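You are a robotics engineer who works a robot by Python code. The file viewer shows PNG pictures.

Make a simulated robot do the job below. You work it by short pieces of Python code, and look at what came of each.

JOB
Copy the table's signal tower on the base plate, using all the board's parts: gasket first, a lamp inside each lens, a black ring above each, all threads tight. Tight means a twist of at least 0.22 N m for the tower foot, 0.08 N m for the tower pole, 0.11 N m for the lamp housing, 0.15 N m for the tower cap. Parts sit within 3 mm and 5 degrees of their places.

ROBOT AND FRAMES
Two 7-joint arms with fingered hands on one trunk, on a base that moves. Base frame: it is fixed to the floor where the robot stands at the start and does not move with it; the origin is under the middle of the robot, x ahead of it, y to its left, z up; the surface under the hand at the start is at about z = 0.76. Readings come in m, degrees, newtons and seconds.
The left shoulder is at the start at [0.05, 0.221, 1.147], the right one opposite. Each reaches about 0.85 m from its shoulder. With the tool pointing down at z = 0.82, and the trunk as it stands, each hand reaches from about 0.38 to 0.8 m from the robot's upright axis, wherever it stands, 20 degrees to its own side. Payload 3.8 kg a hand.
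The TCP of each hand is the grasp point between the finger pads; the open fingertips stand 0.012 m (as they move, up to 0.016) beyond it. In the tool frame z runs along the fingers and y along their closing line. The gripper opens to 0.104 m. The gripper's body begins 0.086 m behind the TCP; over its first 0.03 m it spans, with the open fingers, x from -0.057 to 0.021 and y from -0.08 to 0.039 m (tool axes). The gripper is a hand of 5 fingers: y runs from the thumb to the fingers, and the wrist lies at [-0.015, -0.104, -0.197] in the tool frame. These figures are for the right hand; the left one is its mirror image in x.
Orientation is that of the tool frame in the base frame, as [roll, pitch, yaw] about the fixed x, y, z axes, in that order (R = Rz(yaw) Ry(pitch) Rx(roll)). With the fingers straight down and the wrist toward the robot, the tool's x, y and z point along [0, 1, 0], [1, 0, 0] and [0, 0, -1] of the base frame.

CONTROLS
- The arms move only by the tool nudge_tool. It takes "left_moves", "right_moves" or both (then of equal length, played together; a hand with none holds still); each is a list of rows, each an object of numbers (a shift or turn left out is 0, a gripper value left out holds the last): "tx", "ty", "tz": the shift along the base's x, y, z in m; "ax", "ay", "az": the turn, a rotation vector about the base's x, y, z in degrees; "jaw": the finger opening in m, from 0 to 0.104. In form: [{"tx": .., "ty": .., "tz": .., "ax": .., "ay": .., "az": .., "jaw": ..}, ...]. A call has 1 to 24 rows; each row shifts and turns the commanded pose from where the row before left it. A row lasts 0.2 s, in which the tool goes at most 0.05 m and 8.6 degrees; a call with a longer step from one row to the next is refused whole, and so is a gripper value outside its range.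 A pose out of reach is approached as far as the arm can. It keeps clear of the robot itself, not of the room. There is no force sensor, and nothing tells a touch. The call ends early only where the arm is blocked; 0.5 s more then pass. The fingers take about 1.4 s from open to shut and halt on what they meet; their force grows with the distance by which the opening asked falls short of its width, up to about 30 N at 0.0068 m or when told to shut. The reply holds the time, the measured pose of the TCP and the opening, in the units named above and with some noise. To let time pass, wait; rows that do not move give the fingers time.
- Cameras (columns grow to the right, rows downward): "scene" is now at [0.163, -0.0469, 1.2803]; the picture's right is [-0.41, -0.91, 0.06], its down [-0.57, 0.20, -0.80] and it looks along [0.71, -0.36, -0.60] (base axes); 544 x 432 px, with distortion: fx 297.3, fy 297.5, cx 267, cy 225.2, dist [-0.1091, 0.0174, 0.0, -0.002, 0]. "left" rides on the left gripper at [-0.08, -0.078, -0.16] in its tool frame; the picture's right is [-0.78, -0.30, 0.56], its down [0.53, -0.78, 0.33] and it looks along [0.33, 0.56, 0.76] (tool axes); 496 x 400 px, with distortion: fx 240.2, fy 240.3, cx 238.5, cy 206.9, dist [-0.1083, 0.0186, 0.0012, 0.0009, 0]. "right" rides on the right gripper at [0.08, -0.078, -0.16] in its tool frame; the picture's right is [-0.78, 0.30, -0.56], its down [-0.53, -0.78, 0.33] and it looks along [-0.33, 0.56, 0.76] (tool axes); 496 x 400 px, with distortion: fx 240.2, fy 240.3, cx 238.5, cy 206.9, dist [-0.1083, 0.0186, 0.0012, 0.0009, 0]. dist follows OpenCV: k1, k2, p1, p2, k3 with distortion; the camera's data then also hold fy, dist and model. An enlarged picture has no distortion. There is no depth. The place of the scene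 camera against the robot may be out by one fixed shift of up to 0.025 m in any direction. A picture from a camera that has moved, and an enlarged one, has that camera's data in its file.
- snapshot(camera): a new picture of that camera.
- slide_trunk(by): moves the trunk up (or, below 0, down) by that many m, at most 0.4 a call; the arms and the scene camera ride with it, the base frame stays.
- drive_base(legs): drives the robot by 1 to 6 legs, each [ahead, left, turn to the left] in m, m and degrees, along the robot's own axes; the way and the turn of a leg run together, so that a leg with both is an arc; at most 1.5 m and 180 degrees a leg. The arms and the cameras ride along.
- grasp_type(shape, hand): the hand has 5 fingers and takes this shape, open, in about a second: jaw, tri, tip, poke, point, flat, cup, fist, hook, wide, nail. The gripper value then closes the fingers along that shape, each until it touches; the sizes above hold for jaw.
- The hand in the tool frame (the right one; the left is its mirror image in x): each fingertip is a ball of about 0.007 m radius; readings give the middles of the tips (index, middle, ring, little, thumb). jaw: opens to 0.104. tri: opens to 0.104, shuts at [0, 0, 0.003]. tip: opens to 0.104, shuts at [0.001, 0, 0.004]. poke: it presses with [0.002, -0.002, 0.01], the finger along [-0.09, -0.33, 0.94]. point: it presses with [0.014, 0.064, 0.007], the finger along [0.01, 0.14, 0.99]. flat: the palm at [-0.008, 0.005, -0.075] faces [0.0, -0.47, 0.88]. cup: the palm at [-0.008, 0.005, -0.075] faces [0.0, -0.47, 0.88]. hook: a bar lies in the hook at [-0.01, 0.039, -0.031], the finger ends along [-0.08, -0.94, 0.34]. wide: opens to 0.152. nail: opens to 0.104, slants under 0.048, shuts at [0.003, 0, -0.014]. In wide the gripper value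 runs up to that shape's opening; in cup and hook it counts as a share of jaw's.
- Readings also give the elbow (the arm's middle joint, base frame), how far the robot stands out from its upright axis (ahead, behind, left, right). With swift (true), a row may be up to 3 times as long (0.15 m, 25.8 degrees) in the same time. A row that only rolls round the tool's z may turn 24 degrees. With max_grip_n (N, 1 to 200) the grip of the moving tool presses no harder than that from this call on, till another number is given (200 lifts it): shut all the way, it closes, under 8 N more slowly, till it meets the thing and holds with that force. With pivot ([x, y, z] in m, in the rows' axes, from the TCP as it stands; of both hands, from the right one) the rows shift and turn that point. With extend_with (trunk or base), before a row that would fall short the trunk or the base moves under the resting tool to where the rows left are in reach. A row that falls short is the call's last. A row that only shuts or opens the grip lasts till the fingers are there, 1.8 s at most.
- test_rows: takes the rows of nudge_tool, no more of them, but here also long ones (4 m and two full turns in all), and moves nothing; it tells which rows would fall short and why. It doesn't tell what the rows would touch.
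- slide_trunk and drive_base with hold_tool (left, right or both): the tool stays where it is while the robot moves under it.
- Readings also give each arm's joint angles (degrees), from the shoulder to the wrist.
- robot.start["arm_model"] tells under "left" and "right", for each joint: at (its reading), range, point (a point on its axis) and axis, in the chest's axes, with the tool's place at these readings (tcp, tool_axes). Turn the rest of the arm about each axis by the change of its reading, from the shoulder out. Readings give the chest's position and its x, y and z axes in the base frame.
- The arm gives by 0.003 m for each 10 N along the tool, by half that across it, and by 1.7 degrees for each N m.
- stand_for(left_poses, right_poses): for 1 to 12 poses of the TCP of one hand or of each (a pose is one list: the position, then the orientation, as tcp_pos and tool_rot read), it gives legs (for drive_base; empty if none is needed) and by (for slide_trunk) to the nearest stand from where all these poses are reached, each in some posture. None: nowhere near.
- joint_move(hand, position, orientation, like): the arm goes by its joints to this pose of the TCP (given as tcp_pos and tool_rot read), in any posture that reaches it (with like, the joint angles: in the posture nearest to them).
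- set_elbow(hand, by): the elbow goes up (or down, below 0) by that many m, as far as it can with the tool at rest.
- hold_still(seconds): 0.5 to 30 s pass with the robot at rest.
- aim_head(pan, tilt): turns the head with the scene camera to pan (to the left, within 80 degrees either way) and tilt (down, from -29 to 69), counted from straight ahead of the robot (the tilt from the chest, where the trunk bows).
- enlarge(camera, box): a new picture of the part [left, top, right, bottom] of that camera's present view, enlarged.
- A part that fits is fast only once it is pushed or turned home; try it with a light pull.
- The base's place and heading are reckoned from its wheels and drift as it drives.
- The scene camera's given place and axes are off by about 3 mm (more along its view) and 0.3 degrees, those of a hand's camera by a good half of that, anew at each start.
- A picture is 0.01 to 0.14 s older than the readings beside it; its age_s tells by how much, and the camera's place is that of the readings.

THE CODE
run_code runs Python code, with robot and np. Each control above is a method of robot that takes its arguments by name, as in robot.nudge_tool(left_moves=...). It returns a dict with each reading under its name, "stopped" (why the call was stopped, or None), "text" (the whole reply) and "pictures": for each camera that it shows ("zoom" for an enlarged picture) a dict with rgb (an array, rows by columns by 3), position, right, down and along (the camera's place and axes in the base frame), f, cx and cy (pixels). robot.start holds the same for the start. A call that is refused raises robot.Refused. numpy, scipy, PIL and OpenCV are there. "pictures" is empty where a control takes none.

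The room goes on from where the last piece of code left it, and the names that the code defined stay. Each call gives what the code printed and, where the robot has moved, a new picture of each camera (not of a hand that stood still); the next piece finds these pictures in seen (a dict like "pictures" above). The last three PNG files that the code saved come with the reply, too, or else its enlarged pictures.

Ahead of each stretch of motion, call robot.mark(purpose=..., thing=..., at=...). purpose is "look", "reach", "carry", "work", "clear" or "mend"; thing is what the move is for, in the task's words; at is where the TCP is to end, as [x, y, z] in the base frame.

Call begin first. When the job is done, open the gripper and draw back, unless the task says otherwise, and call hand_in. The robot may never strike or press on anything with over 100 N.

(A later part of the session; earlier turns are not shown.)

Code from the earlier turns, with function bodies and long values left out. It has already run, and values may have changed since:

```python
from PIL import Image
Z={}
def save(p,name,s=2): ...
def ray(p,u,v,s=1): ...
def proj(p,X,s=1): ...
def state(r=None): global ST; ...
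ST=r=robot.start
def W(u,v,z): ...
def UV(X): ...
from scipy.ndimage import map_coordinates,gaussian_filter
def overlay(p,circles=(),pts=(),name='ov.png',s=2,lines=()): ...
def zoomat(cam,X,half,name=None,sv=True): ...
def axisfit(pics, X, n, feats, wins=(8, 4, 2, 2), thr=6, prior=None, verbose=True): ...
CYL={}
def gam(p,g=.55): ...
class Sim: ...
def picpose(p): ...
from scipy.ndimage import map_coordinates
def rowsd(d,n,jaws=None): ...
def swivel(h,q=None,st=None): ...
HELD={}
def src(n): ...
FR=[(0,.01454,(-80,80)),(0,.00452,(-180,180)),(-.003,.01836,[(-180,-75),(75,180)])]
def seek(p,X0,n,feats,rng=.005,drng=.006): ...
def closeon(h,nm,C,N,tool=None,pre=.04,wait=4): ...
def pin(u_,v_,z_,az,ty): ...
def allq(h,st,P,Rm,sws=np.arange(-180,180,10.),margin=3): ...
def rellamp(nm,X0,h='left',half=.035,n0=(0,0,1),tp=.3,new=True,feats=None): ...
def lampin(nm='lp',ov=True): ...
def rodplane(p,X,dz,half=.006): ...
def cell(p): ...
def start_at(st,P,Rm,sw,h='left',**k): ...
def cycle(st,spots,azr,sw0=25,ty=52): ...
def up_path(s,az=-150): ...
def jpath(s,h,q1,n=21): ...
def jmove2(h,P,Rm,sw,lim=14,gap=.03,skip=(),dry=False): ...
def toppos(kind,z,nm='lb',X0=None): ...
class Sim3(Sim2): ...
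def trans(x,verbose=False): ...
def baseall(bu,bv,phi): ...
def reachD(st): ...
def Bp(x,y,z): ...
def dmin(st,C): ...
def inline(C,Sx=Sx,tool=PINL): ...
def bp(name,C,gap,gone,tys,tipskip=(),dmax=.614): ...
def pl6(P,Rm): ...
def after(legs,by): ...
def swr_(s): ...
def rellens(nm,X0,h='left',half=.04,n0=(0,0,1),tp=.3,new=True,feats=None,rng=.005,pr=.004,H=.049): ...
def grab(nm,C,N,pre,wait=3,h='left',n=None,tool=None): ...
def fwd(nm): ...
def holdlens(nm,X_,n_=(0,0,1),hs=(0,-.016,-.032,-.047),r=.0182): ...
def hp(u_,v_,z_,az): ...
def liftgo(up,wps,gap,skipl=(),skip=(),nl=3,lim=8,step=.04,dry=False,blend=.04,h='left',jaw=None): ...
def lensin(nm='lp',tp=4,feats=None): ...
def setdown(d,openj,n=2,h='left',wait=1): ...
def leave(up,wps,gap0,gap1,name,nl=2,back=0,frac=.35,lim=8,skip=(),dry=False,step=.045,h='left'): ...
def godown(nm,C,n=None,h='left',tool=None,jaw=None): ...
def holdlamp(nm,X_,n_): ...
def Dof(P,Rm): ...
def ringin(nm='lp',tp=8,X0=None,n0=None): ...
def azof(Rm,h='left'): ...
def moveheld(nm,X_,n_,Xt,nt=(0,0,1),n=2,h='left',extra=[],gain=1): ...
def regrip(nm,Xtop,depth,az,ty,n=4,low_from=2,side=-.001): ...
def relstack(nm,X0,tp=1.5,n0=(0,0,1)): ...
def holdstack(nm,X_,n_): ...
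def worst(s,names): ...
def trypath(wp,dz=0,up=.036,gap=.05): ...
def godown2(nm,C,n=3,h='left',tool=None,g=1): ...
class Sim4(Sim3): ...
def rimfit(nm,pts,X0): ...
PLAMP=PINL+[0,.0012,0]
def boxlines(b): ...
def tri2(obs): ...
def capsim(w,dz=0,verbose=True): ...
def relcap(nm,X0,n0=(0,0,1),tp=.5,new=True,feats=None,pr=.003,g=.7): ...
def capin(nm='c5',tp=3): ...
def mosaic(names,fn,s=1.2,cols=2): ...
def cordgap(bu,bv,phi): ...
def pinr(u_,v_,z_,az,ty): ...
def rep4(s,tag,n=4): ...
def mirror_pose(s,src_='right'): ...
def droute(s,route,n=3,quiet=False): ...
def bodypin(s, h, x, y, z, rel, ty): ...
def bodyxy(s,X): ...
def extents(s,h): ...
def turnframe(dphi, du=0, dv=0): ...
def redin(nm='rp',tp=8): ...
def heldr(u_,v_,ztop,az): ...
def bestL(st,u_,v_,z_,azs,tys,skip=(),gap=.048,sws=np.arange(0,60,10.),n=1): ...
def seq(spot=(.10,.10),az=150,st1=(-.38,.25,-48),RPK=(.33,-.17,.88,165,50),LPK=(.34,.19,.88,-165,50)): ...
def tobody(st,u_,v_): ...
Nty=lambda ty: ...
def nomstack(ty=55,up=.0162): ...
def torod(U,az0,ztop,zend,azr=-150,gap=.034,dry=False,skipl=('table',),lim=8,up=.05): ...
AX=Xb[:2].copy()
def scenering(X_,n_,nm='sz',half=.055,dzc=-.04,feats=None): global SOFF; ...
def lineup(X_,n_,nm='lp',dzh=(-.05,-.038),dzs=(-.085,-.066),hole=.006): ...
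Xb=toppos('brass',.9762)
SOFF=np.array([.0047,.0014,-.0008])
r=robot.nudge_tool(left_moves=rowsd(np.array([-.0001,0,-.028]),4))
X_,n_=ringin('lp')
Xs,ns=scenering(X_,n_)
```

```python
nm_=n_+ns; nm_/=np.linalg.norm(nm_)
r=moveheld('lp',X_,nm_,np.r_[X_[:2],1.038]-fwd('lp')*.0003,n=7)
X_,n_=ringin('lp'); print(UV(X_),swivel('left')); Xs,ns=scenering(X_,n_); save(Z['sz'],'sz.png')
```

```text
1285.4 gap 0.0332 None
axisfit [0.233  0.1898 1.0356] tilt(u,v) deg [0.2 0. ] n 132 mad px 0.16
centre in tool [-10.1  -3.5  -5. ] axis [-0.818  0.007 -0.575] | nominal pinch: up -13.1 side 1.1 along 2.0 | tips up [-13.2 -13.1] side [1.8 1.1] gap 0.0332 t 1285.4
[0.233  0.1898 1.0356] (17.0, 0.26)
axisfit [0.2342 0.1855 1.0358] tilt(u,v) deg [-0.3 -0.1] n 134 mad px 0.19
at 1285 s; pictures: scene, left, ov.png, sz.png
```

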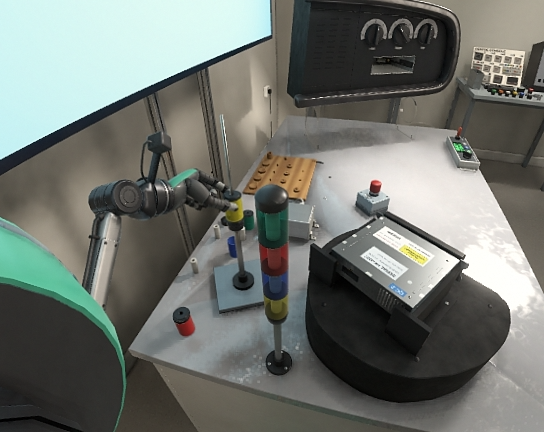

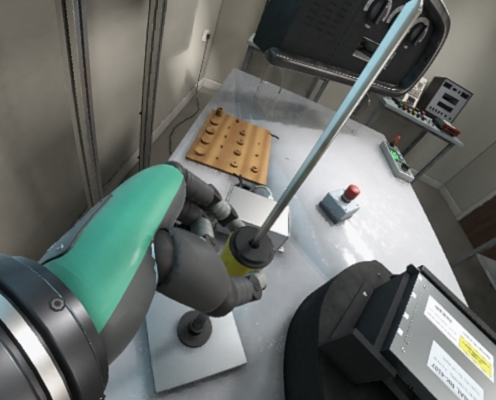

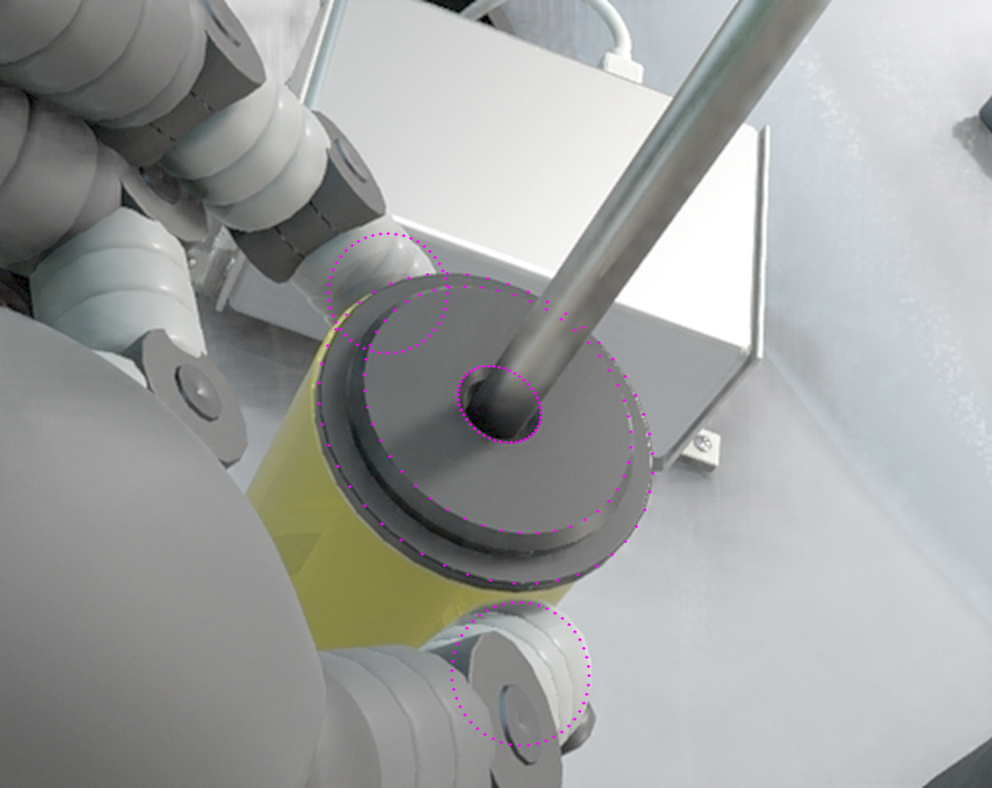

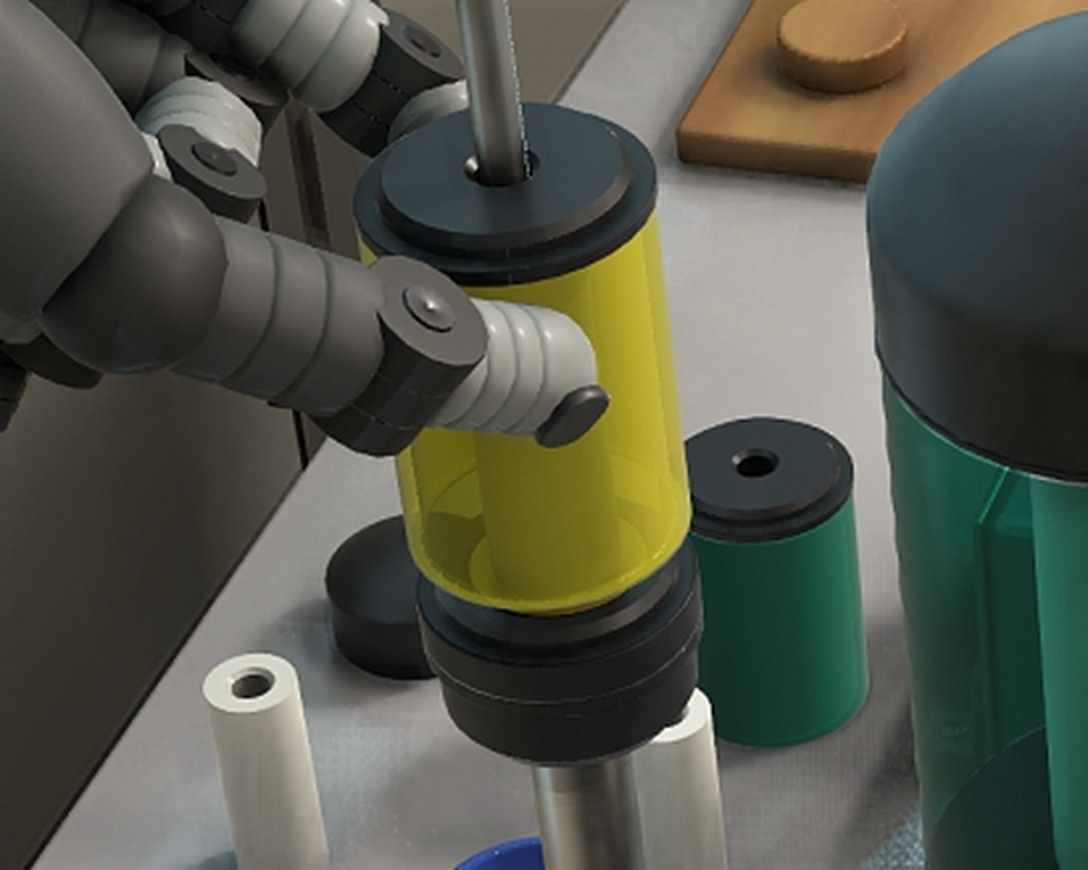

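```python
P_,R_=picpose('lp'); d=-R_[:,1]*.0013+np.array([0,0,-.0085])
rows=rowsd(np.array([0,0,d[2]]),2); rows[0]['tx']=float(d[0]); rows[0]['ty']=float(d[1])
r=robot.nudge_tool(left_moves=rows); state(r)
X_,n_=ringin('lp'); print(UV(X_)); Xs,ns=scenering(X_,n_); save(Z['sz'],'sz.png')
```

```text
axisfit [0.2319 0.1902 1.0294] tilt(u,v) deg [-0.2 -0.4] n 123 mad px 0.17
centre in tool [-10.1  -2.5  -4.7] axis [-0.813  0.003 -0.583] | nominal pinch: up -13.0 side 0.7 along 1.0 | tips up [-13.2 -12.8] side [1.4 0.8] gap 0.0332 t 1286.2
[0.2319 0.1902 1.0294]
axisfit [0.2325 0.1862 1.0295] tilt(u,v) deg [-0.5 -0.3] n 131 mad px 0.17
at 1286 s; pictures: scene, left, ov.png, sz.png
```

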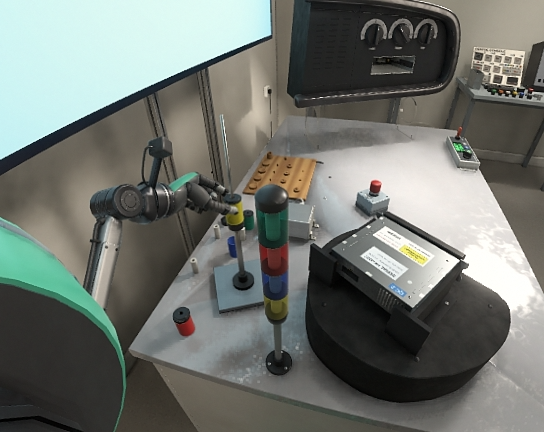

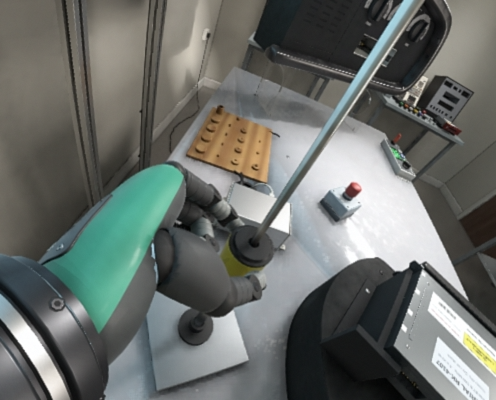

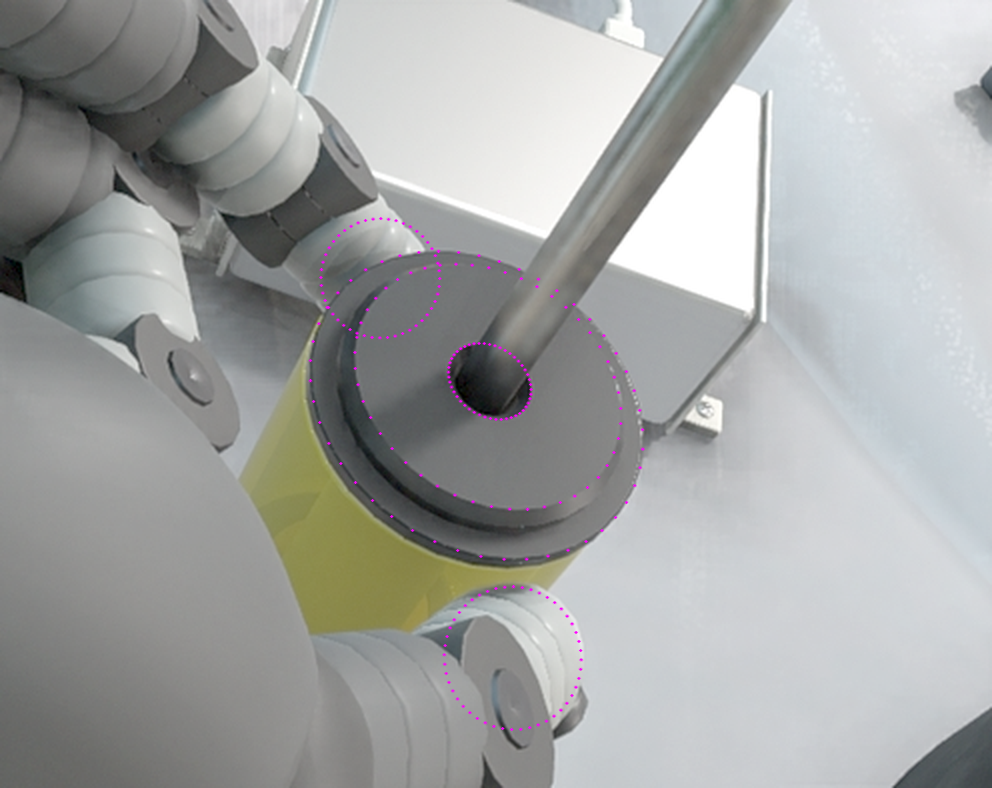

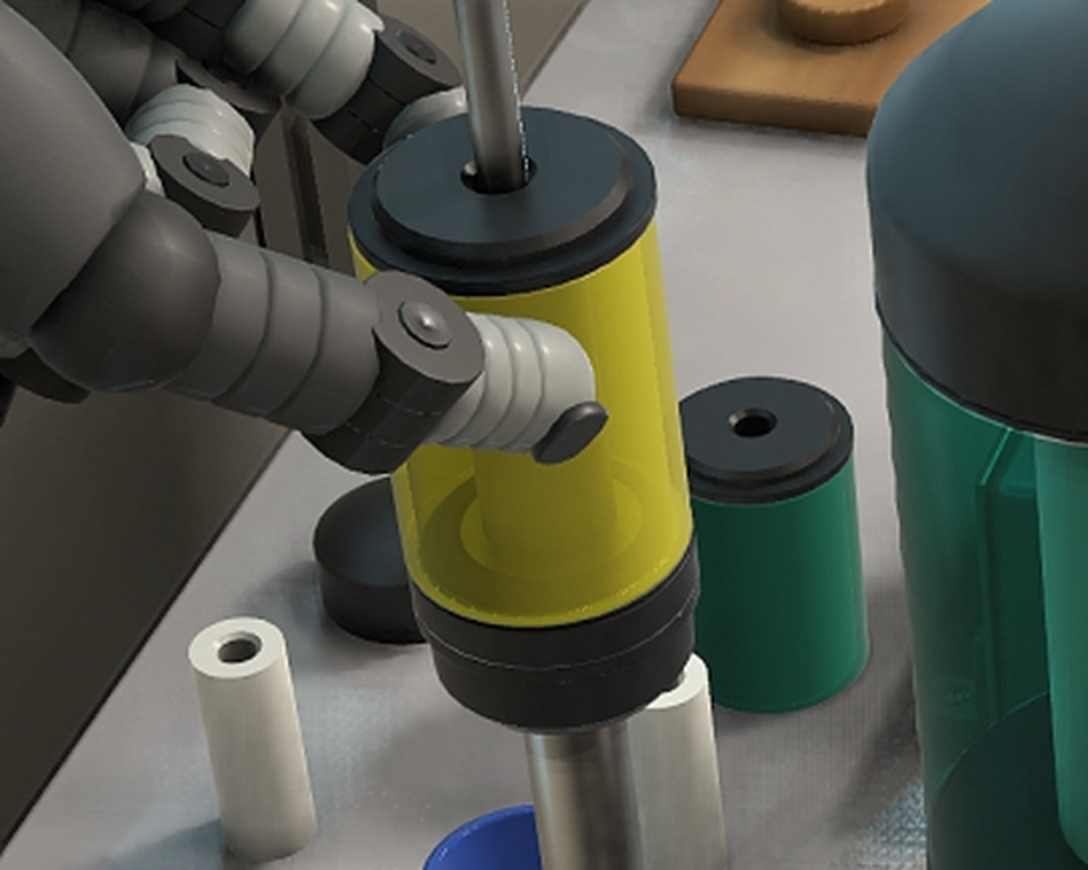

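```python
AX=(X_[:2]+np.array(AX))/2; AXU=tuple(UV(np.r_[AX,0])[:2]); print(AXU)
CYL['stack']=(AXU[0],AXU[1],.0185,.95,1.0295); CYL.pop('tl1'); TOW=('rod','stack','housing','pole')
robot.mark(purpose='clear',thing='yellow lens',at=[float(x) for x in W(.19,.145,1.015)])
r=robot.nudge_tool(left_moves=[dict(jaw=.047)]); state(r); HELD.clear(); print(r['left_finger_gap'],r['time'])
Xa=W(.248,.049,.8063)
robot.mark(purpose='reach',thing='lamp',at=[float(x) for x in Xa-[0,0,.011]])
r=leave(0.0,[pin(.205,.085,.94,-162,55),pin(.248,.049,.834,-170,55)],.047,.028,TOW,nl=2,back=.045,frac=.3)
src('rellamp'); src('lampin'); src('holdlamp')
Xa1,na=rellamp('a1',Xa)
```

```text
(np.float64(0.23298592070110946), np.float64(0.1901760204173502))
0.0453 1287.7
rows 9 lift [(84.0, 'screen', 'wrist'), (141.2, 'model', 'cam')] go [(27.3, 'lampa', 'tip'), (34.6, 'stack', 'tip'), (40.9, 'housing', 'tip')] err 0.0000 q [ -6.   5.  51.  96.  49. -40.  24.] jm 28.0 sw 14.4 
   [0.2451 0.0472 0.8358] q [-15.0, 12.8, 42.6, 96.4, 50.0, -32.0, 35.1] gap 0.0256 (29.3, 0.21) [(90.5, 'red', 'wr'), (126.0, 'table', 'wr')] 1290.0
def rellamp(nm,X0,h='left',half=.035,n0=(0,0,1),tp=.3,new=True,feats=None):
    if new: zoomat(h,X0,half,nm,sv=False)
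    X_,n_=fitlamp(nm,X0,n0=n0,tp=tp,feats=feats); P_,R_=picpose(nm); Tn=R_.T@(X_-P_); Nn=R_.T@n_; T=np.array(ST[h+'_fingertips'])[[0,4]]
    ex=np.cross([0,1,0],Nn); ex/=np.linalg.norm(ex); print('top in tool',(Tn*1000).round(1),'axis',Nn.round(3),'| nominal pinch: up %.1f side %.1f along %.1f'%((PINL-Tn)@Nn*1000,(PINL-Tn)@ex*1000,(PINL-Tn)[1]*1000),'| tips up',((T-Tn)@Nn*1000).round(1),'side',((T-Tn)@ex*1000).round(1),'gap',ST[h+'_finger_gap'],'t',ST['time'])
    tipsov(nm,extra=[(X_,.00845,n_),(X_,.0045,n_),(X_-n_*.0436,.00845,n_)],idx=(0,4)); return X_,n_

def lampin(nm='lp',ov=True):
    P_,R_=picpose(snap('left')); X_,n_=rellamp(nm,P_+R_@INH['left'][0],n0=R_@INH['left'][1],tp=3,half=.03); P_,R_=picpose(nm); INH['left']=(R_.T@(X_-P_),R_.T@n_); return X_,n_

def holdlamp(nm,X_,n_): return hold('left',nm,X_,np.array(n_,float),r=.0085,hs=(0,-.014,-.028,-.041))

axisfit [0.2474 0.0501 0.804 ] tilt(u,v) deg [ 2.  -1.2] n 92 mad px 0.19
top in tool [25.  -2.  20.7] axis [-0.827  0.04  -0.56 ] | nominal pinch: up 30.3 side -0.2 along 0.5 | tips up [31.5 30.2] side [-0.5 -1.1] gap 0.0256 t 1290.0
at 1290 s; pictures: scene, left, ov.png
```

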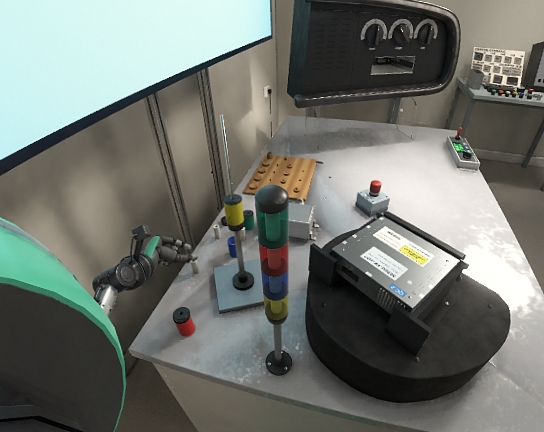

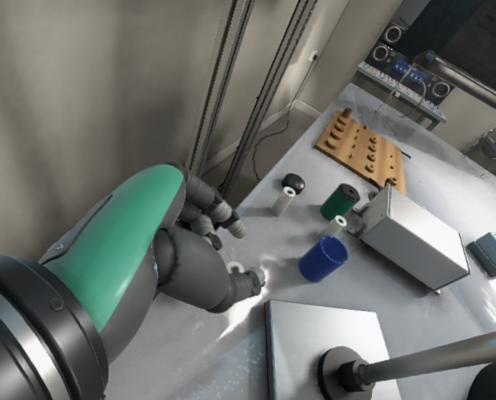

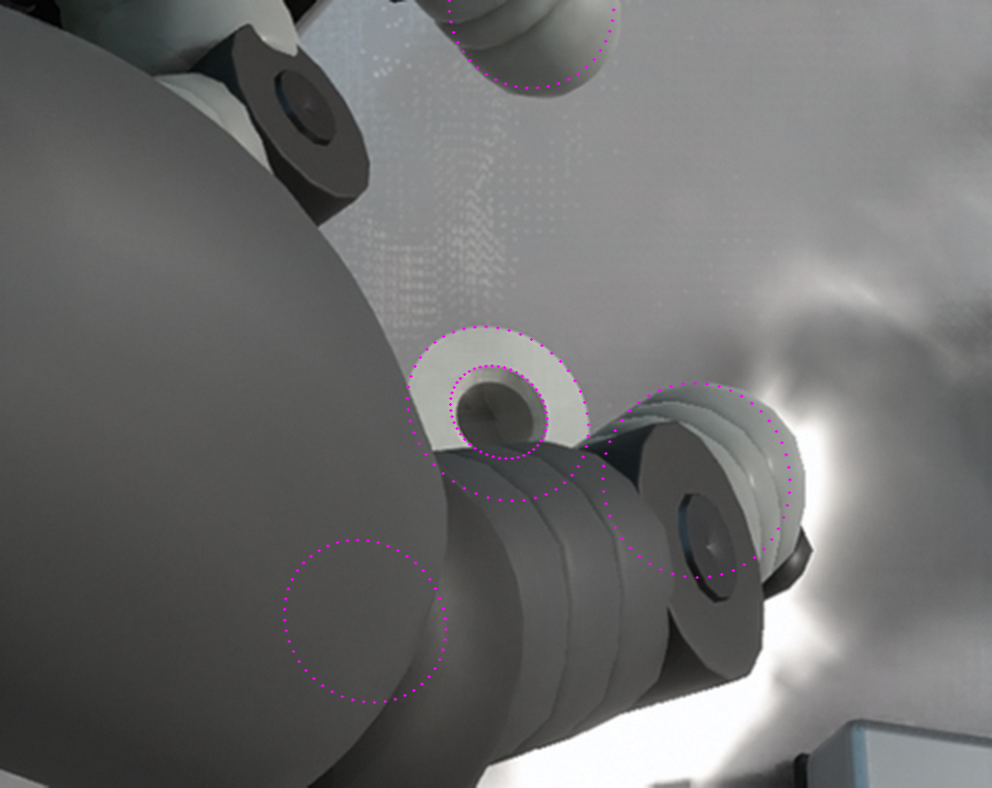

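```python
r=godown2('a1',np.r_[Xa1[:2],.805-.011]+fwd('a1')*.0007,n=4)
Xa2,na=rellamp('a2',np.r_[Xa1[:2],.8055])
```

```text
shift [ -0.3  -0.7 -40.2]
1291.2 None [(61.8, 'red', 'wr'), (85.5, 'table', 'wr')]
axisfit [0.2446 0.0507 0.8056] tilt(u,v) deg [0.1 0.1] n 132 mad px 0.13
top in tool [-10.2  -3.5  -4. ] axis [-0.822 -0.    -0.569] | nominal pinch: up -12.7 side 0.4 along 2.0 | tips up [-12.4 -12. ] side [ 0.1 -0.5] gap 0.0256 t 1291.2
at 1291 s; pictures: scene, left, ov.png
```

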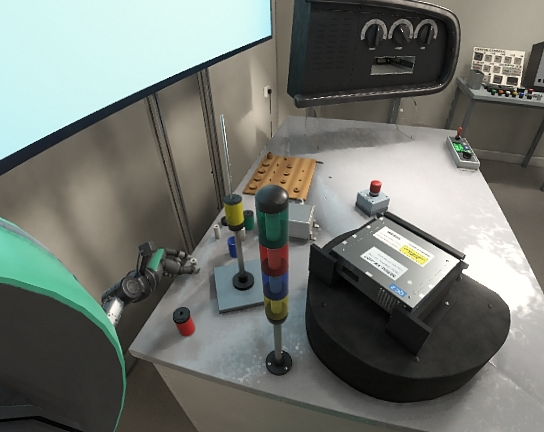

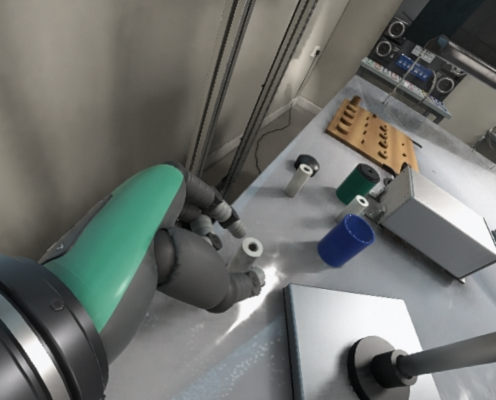

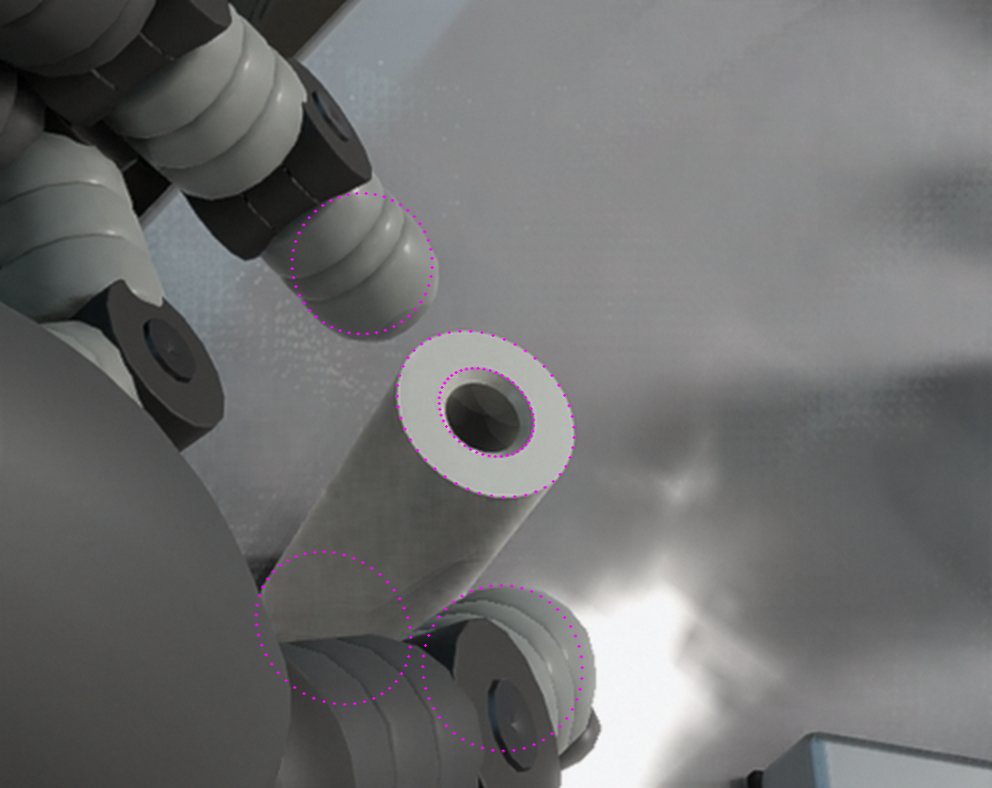

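```python
print(np.array(ST['left_fingertips'])[[0,4]])
r=closeon('left','a2',Xa2-[0,0,.012]+fwd('a2')*.0008,3,tool=PLAMP+np.array([0,-.0004,0]),pre=.022,wait=3)
Xa3,na3=rellamp('a3',Xa2,tp=3)
```

```text
[[-0.0001  0.0208  0.0031]
 [-0.0001 -0.0223  0.0024]]
shift [-2.6 -1.3  0.7]
1292.8 0.0089 [[-0.0002, 0.0122, 0.0048], [-0.0004, -0.015, 0.0032], [0.0096, -0.0044, -0.0518]] None
axisfit [0.2441 0.0514 0.8064] tilt(u,v) deg [0.1 0.2] n 135 mad px 0.11
top in tool [-9.1 -2.7 -3.7] axis [-0.823 -0.    -0.568] | nominal pinch: up -11.6 side 0.7 along 1.2 | tips up [-12.2 -11.1] side [1.9 0.7] gap 0.0089 t 1292.8
at 1293 s; pictures: scene, left, ov.png
```

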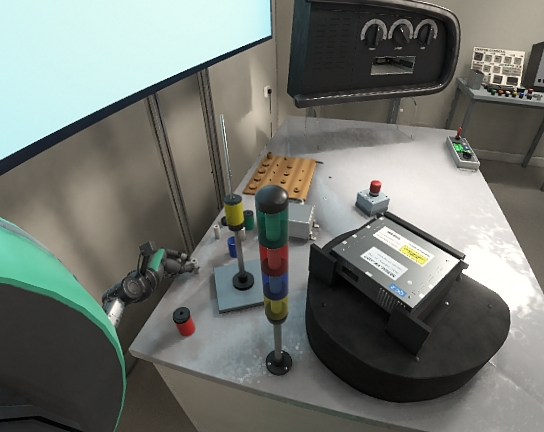

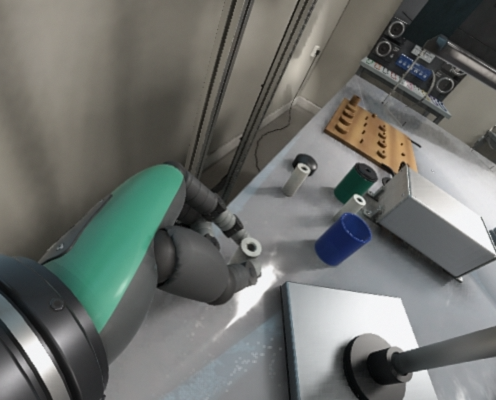

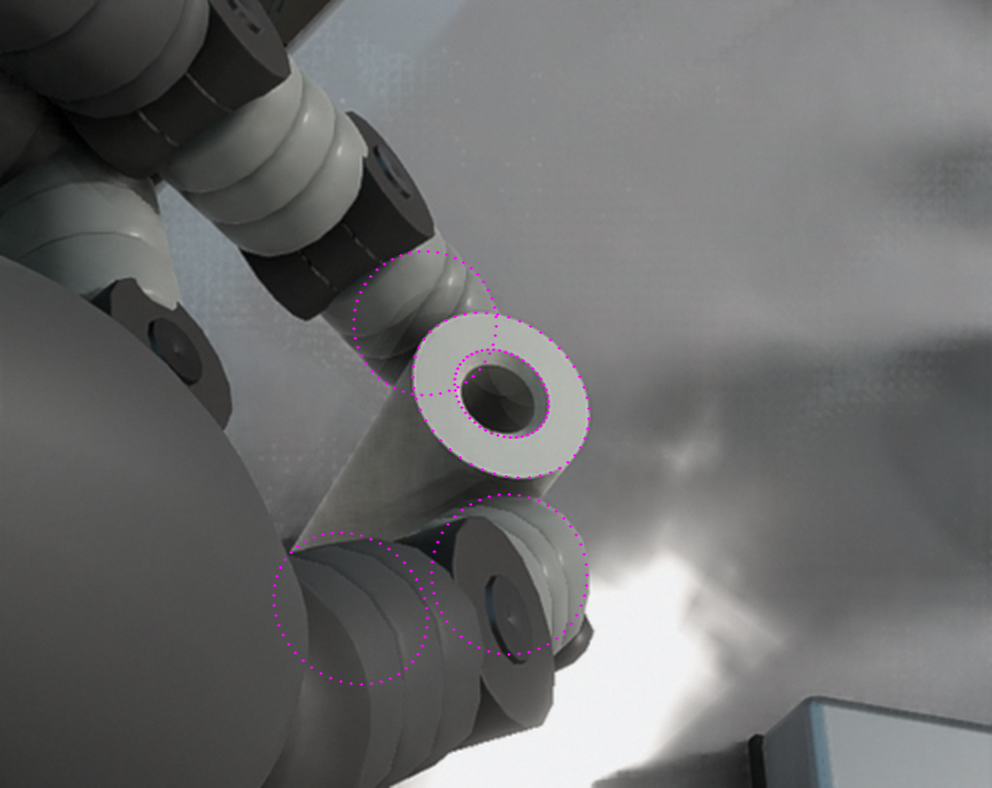

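```python
holdlamp('a3',Xa3,[0,0,1.]); CYL.pop('lampa')
def jdry(s,P,Rm,sw,h='left',pr=True):
    L=[x[1] for x in allq(h,s.st,P,Rm,np.array([float(sw)])) if x[1][5]<0]; q1=min(L,key=lambda q:abs(q-s.q[h]).sum()); s.worst={}
    o_=jpath(s,h,q1,41); L=sorted((v[0],k[0],v[1]) for k,v in s.worst.items() if k[0]!='self' and k[1]==h[0])
    if pr: print(q1.round(0),o_[::8].round(3).tolist(),L[:3],'self',s.worst[('self',h[0])][0],'maxtilt %.0f'%o_[:,3].max())
    return L,o_
for tgt in [(*AXU,1.249),(AXU[0]-.02,AXU[1]-.02,1.255)]:
    for sw in (18,25):
        s=Sim(held=HELD,gap=.015,shape='tip'); P_,R_=s.pose('left'); s.arms('up',left=[(P_+[0,0,.05],R_)])
        jdry(s,*hp(*tgt,-150),sw)
s=Sim4(held=HELD,gap=.015,shape='tip'); P_,R_=s.pose('left'); s.arms('up',left=[(P_+[0,0,.05],R_)]); s.worst={}
s.arms('go',left=[hp(.23,.10,1.06,-160),hp(.20,.155,1.255,-150),hp(*AXU,1.25,-150)]); rep4(s,'rows')
```

```text
[ 21.  41.  40. 126.  53. -96.  68.] [[0.244, 0.05, 0.843, 0.324], [0.287, 0.092, 0.937, 4.567], [0.303, 0.129, 1.029, 6.616], [0.295, 0.158, 1.112, 6.174], [0.271, 0.178, 1.183, 3.741], [0.234, 0.187, 1.239, 0.0]] [(0.3, 'rod', 'held'), (44.5, 'stack', 'thumb'), (47.3, 'platec0', 'held')] self 75.9 maxtilt 7
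[ 15.  46.  42. 126.  57. -91.  71.] [[0.244, 0.05, 0.843, 0.324], [0.285, 0.085, 0.939, 4.635], [0.301, 0.119, 1.032, 6.847], [0.294, 0.149, 1.115, 6.524], [0.27, 0.172, 1.185, 4.05], [0.234, 0.187, 1.239, 0.0]] [(0.8, 'rod', 'held'), (47.3, 'platec0', 'held'), (48.8, 'table', 'held')] self 75.9 maxtilt 7
[ 17.  43.  47. 127.  57. -97.  67.] [[0.244, 0.05, 0.843, 0.324], [0.283, 0.082, 0.94, 4.692], [0.295, 0.113, 1.035, 6.946], [0.284, 0.138, 1.12, 6.631], [0.255, 0.157, 1.191, 4.116], [0.214, 0.167, 1.245, 0.0]] [(10.8, 'rod', 'held'), (47.3, 'platec0', 'held'), (48.8, 'table', 'held')] self 75.9 maxtilt 7
[ 10.  48.  49. 127.  61. -92.  70.] [[0.244, 0.05, 0.843, 0.324], [0.281, 0.073, 0.942, 4.656], [0.292, 0.1, 1.037, 7.044], [0.282, 0.127, 1.122, 6.875], [0.254, 0.15, 1.192, 4.374], [0.214, 0.167, 1.245, 0.0]] [(13.9, 'rod', 'held'), (47.3, 'platec0', 'held'), (48.7, 'screen', 'wrist')] self 75.9 maxtilt 7
rows err 0.0000 [(14.0, 'rod', 'l', 'held'), (39.0, 'screen', 'l', 'elbow'), (58.6, 'stack', 'l', 'held'), (60.5, 'platec0', 'l', 'held')] self {'l': 76.8, 'r': 24.7} sw 39.3 35.6 L [0.23 0.19 1.24] [ -0.  56.  48. 125.  64. -81.  77.] R [-0.1   0.69  0.84]
at 1293 s; pictures: none, as the robot has not moved
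```

```python
def trypath(wps,gap=.015,up=.04):
    s=Sim4(held=HELD,gap=gap,shape='tip'); P_,R_=s.pose('left'); s.arms('up',left=[(P_+[0,0,up],R_)]); s.worst={}
    s.arms('go',left=[hp(*w) for w in wps],blend=.03); rep4(s,'',3)
a_,b_=AXU
trypath([(.20,.145,.98,-150),(.20,.155,1.255,-150),(a_,b_,1.25,-150)])
trypath([(.19,.16,.92,-150),(.19,.16,1.255,-150),(a_,b_,1.25,-150)])
trypath([(.19,.16,.92,-165),(.19,.16,1.255,-165),(a_,b_,1.25,-160)])
trypath([(.19,.16,.92,-140),(.19,.16,1.255,-140),(a_,b_,1.25,-140)])
trypath([(.17,.19,.92,-160),(.18,.19,1.255,-160),(a_,b_,1.25,-150)])
trypath([(.25,.13,.92,-150),(.25,.14,1.255,-150),(a_,b_,1.25,-150)])
```

```text
err 0.0000 [(14.0, 'rod', 'l', 'held'), (16.2, 'screen', 'l', 'elbow'), (26.4, 'stack', 'l', 'held')] self {'l': 77.8, 'r': 24.7} sw 45.2 35.6 L [0.23 0.19 1.24] [ -8.  59.  53. 125.  67. -76.  79.] R [-0.1   0.69  0.84]
 err 0.0000 [(14.0, 'rod', 'l', 'held'), (14.3, 'screen', 'l', 'elbow'), (21.2, 'stack', 'l', 'tip')] self {'l': 76.4, 'r': 24.7} sw 45.6 35.6 L [0.23 0.19 1.24] [ -9.  60.  53. 125.  67. -76.  79.] R [-0.1   0.69  0.84]
 err 0.0000 [(14.0, 'rod', 'l', 'held'), (25.6, 'stack', 'l', 'held'), (26.4, 'housing', 'l', 'tip')] self {'l': 6.1, 'r': 24.7} sw 24.2 35.6 L [0.23 0.19 1.24] [ 18.  44.  38. 131.  44. -96.  79.] R [-0.1   0.69  0.84]
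 err 0.0000 [(-12.0, 'screen', 'l', 'elbow'), (14.0, 'rod', 'l', 'held'), (18.2, 'stack', 'l', 'tip')] self {'l': 82.3, 'r': 24.7} sw 51.1 35.6 L [0.23 0.19 1.24] [-18.  64.  59. 119.  81. -69.  68.] R [-0.1   0.69  0.84]
 err 0.0068 [(14.0, 'rod', 'l', 'held'), (20.9, 'stack', 'l', 'tip'), (24.1, 'housing', 'l', 'tip')] self {'l': 3.0, 'r': 24.7} sw 25.8 35.6 L [0.23 0.19 1.24] [ 14.  47.  42. 125.  57. -91.  72.] R [-0.1   0.69  0.84]
 err 0.0000 [(14.0, 'rod', 'l', 'held'), (24.5, 'stack', 'l', 'tip'), (25.5, 'housing', 'l', 'tip')] self {'l': 84.4, 'r': 24.7} sw 41.3 35.6 L [0.23 0.19 1.24] [ -3.  57.  50. 125.  65. -79.  78.] R [-0.1   0.69  0.84]
at 1293 s; pictures: none, as the robot has not moved
```

```python
trypath([(.24,.08,1.06,-170),(.22,.14,1.255,-168),(a_,b_,1.25,-158)])
trypath([(.245,.06,1.10,-172),(.235,.13,1.26,-170),(a_,b_,1.252,-158)])
trypath([(.26,.08,1.06,-172),(.25,.14,1.258,-170),(a_,b_,1.25,-155)])
trypath([(.26,.08,1.06,-175),(.26,.15,1.258,-172),(a_,b_,1.25,-152)])
```

```text
err 0.0000 [(14.0, 'rod', 'l', 'held'), (53.5, 'platec0', 'l', 'held'), (58.3, 'plate0', 'l', 'held')] self {'l': 72.6, 'r': 24.7} sw 29.0 35.6 L [0.23 0.19 1.24] [ 13.  48.  40. 130.  49. -92.  80.] R [-0.1   0.69  0.84]
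 err 0.0000 [(16.0, 'rod', 'l', 'held'), (54.1, 'screen', 'l', 'wrist'), (54.6, 'platec0', 'l', 'held')] self {'l': 74.2, 'r': 24.7} sw 30.0 35.6 L [0.23 0.19 1.24] [ 12.  49.  41. 130.  50. -91.  81.] R [-0.1   0.69  0.84]
 err 0.0000 [(14.0, 'rod', 'l', 'held'), (52.5, 'platec0', 'l', 'held'), (57.5, 'plate0', 'l', 'held')] self {'l': 72.3, 'r': 24.7} sw 20.9 35.6 L [0.23 0.19 1.24] [ 19.  43.  39. 128.  48. -96.  73.] R [-0.1   0.69  0.84]
 err 0.0000 [(14.0, 'rod', 'l', 'held'), (53.2, 'platec0', 'l', 'held'), (58.2, 'plate0', 'l', 'held')] self {'l': 68.3, 'r': 24.7} sw 14.1 35.6 L [0.23 0.19 1.24] [ 24.  38.  39. 127.  48. -99.  67.] R [-0.1   0.69  0.84]
at 1293 s; pictures: none, as the robot has not moved
```

```python
robot.mark(purpose='carry',thing='lamp',at=[float(x) for x in W(*AXU,1.062)])
r=liftgo(.04,[hp(.26,.08,1.06,-172),hp(.25,.14,1.258,-170),hp(*AXU,1.249,-152)],.015,skipl=('table',),nl=2,lim=8,step=.045,blend=.03)
X_,n_=lampin('lp'); print(UV(X_)); Image.open('ov.png').save('ov1.png')
zoomat('scene',X_+SOFF-[0,0,.04],.055,'sz')
```

```text
rows 16 lift [(31.6, 'platec0', 'held'), (39.6, 'plate0', 'held')] go [(13.0, 'rod', 'held'), (56.3, 'platec0', 'held'), (61.1, 'table', 'held')] err 0.0000 q [ 19.  42.  40. 127.  51. -95.  70.] jm 17.0 sw 20.0 
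   [0.2326 0.1886 1.2388] q [16.5, 44.3, 40.2, 126.8, 52.6, -92.5, 71.8] gap 0.0086 (23.6, 0.262) [(105.1, 'screen', 'elbow'), (191.2, 'model', 'shoulder')] 1296.5
axisfit [0.2334 0.1923 1.2499] tilt(u,v) deg [ 1.6 -0.5] n 136 mad px 0.13
top in tool [-9.9 -2.5 -3.4] axis [-0.823  0.034 -0.567] | nominal pinch: up -12.0 side 0.1 along 1.0 | tips up [-12.1 -10.7] side [ 1.2 -0.7] gap 0.0086 t 1296.5
[0.2334 0.1923 1.2499]
at 1296 s; pictures: scene, left, ov.png, ov1.png, sz.png
```

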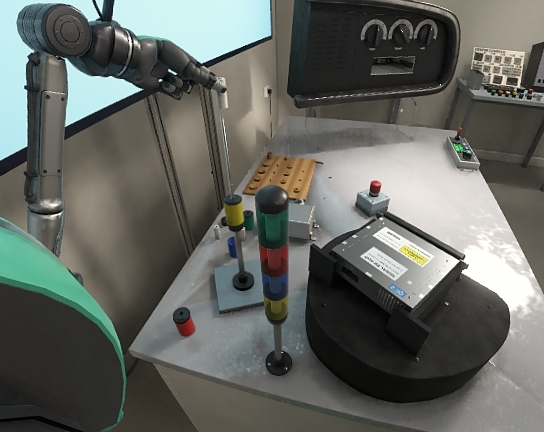

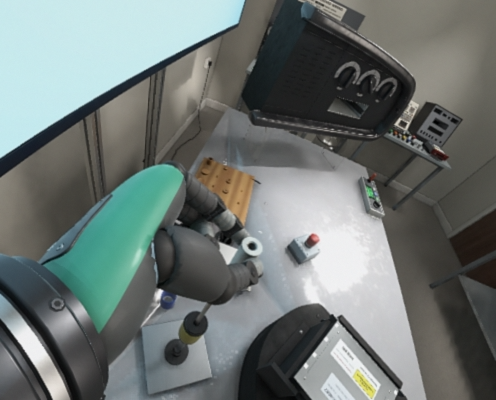

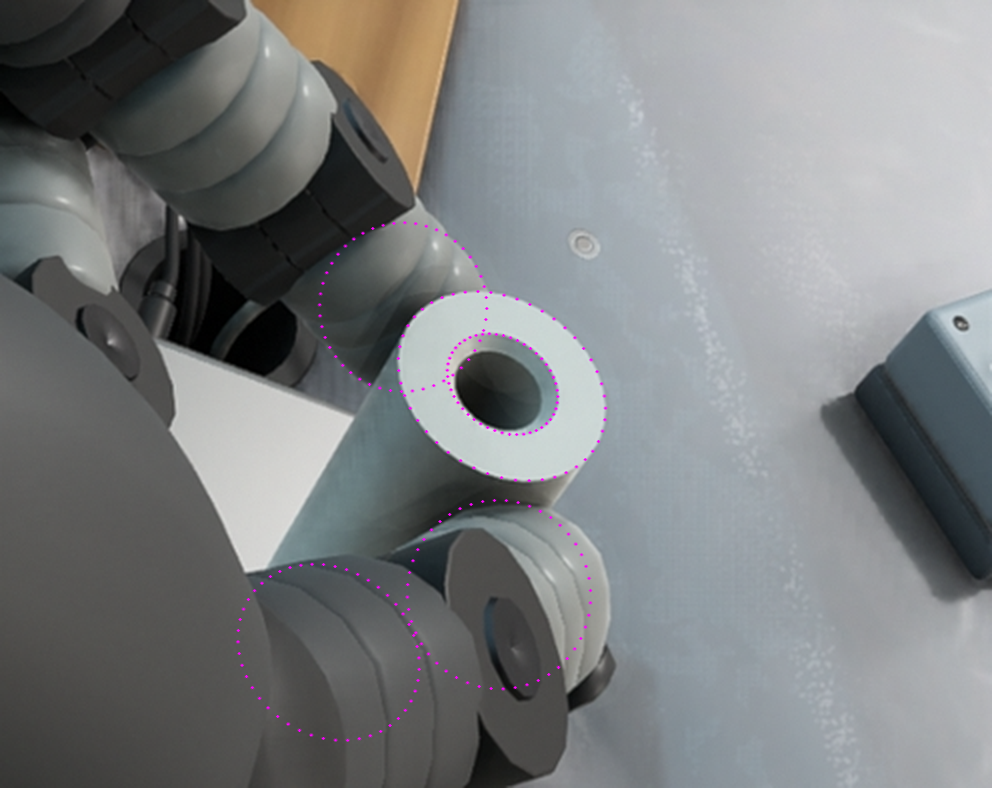

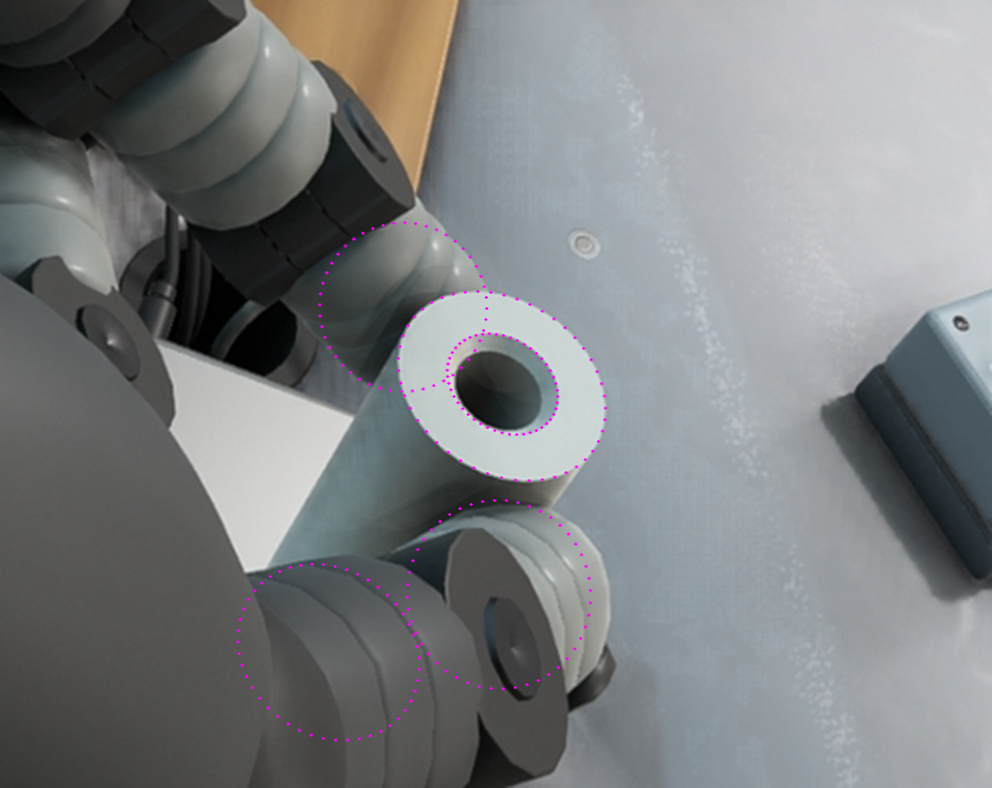

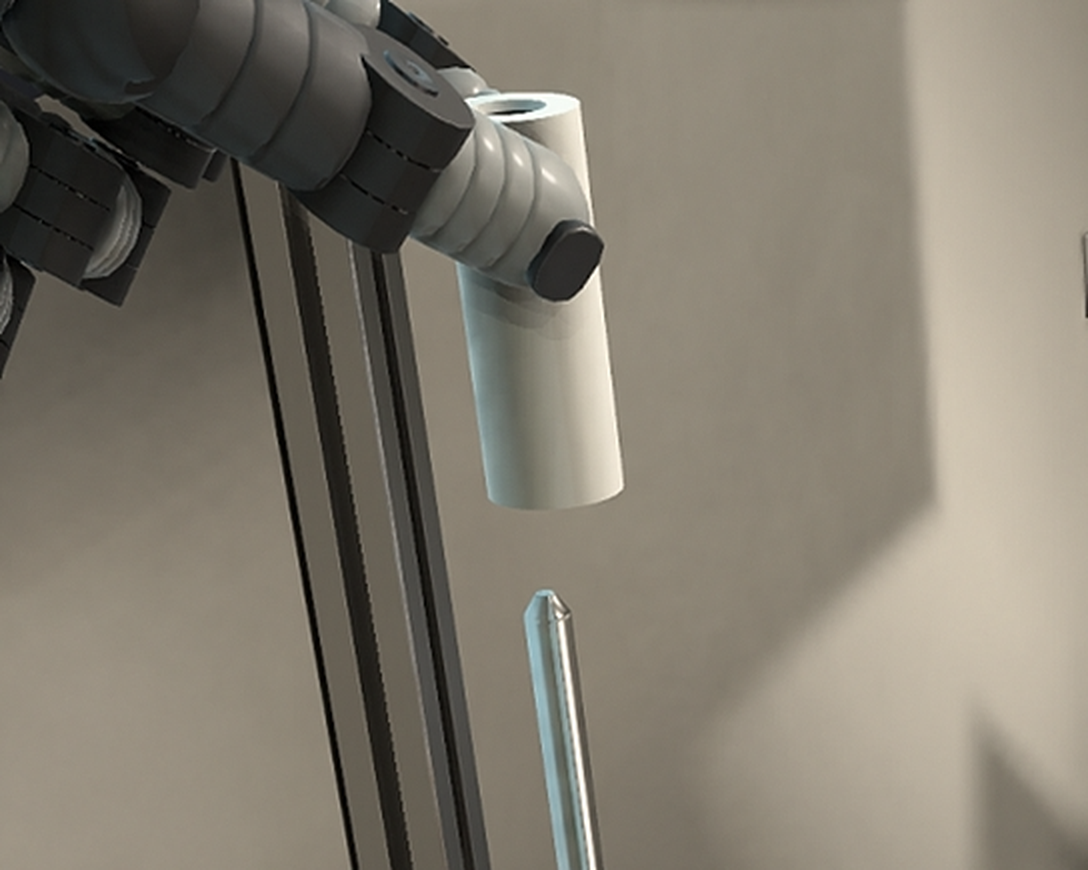

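```python
def cylx(p,X,wd,dz,half=.006,n=(0,0,1)):
    p=Z[p] if isinstance(p,str) else p; img=gaussian_filter(p['rgb'].astype(float),(.7,.7,0)); n=np.array(n,float)
    zs=np.linspace(*dz,12); c=proj(p,X+np.outer(zs,n)); t=c[-1]-c[0]; t/=np.linalg.norm(t); nn=np.array([t[1],-t[0]]); Xm=X+n*zs.mean(); 
    side=np.cross(Xm-p['position'],[0,0,1.]); side/=np.linalg.norm(side); ppm=abs((proj(p,Xm+side*.005)[0]-proj(p,Xm-side*.005)[0])@nn)/.01
    s_=np.arange(-(half+wd/2+.001)*ppm,(half+wd/2+.001)*ppm,.25); V=np.mean([np.stack([map_coordinates(img[...,k],[(ci+np.outer(s_,nn))[:,1],(ci+np.outer(s_,nn))[:,0]],order=1,mode='nearest') for k in range(3)],-1) for ci in c],0)
    g=np.r_[0,0,np.linalg.norm(V[4:]-V[:-4],axis=1),0,0]; w=int(round(wd*ppm/.25)); best=(-1,0)
    for dw in range(-5,6):
        sc_=np.sqrt(g[:-(w+dw)]*g[w+dw:]); i=sc_.argmax()
        if sc_[i]>best[0]: best=(sc_[i],(s_[i]+s_[i+w+dw])/2,(w+dw)*.25/ppm)
    o,d=ray(p,*(c.mean(0)+nn*best[1])); m=np.cross(d,[0,0,1.]); m/=np.linalg.norm(m); print('   cyl off %.1f width %.1f score %.0f'%(best[1]/ppm*1e3,best[2]*1e3,best[0])); return m,m@o
def lampline(X_,n_,ztop,H=.0436,wd=.0169,kind='ring'):
    Xb=X_-n_*H; zoomat('scene',Xb+SOFF,.05,'sz',sv=True); tip=np.r_[Xb[:2]+SOFF[:2],1.191]
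    m1,d1=cylx('sz',tip,.006,(-.03,-.008)); m2,d2=cylx('sz',Xb+SOFF,wd,(.003,.012),n=n_); m3,d3=cylx('sz',Xb+SOFF,wd,(.015,.021),n=n_)
    Q=Xb+SOFF; e=lambda m,d:(d-m@Q)*np.sign(m@m1); e2,e3=e(m2,d2),e(m3,d3); sl=(e3-e2)/.0105; es=e(m1,d1)-(e2-sl*.0075)
    Xt=toppos(kind,ztop); dh=(Xt-Xb)[:2]; print('scene lateral %.1f (tilt %.1f vs hand %.1f) | hand lateral %.1f along %.1f'%(es*1e3,np.degrees(sl),np.degrees(n_@m1),dh@m1[:2]*1e3,dh@np.array([-m1[1],m1[0]])*1e3),'top',UV(Xt))
    d=dh+m1[:2]*(es-dh@m1[:2]); return Xb,np.r_[d,0]
Xb_,dl=lampline(X_,n_,1.0294); print(dl*1e3)
```

```text
cyl off 3.6 width 6.1 score 36
   cyl off 0.6 width 17.1 score 49
   cyl off 0.6 width 17.1 score 49
circle [0.233  0.1896 1.0294] dia 29.04 n 60 mad 0.02
scene lateral -3.1 (tilt -0.1 vs hand 0.3) | hand lateral -2.5 along 2.0 top [0.233  0.1896 1.0294]
[2.326  2.9014 0.    ]
at 1296 s; pictures: sz.png, ov.png
```

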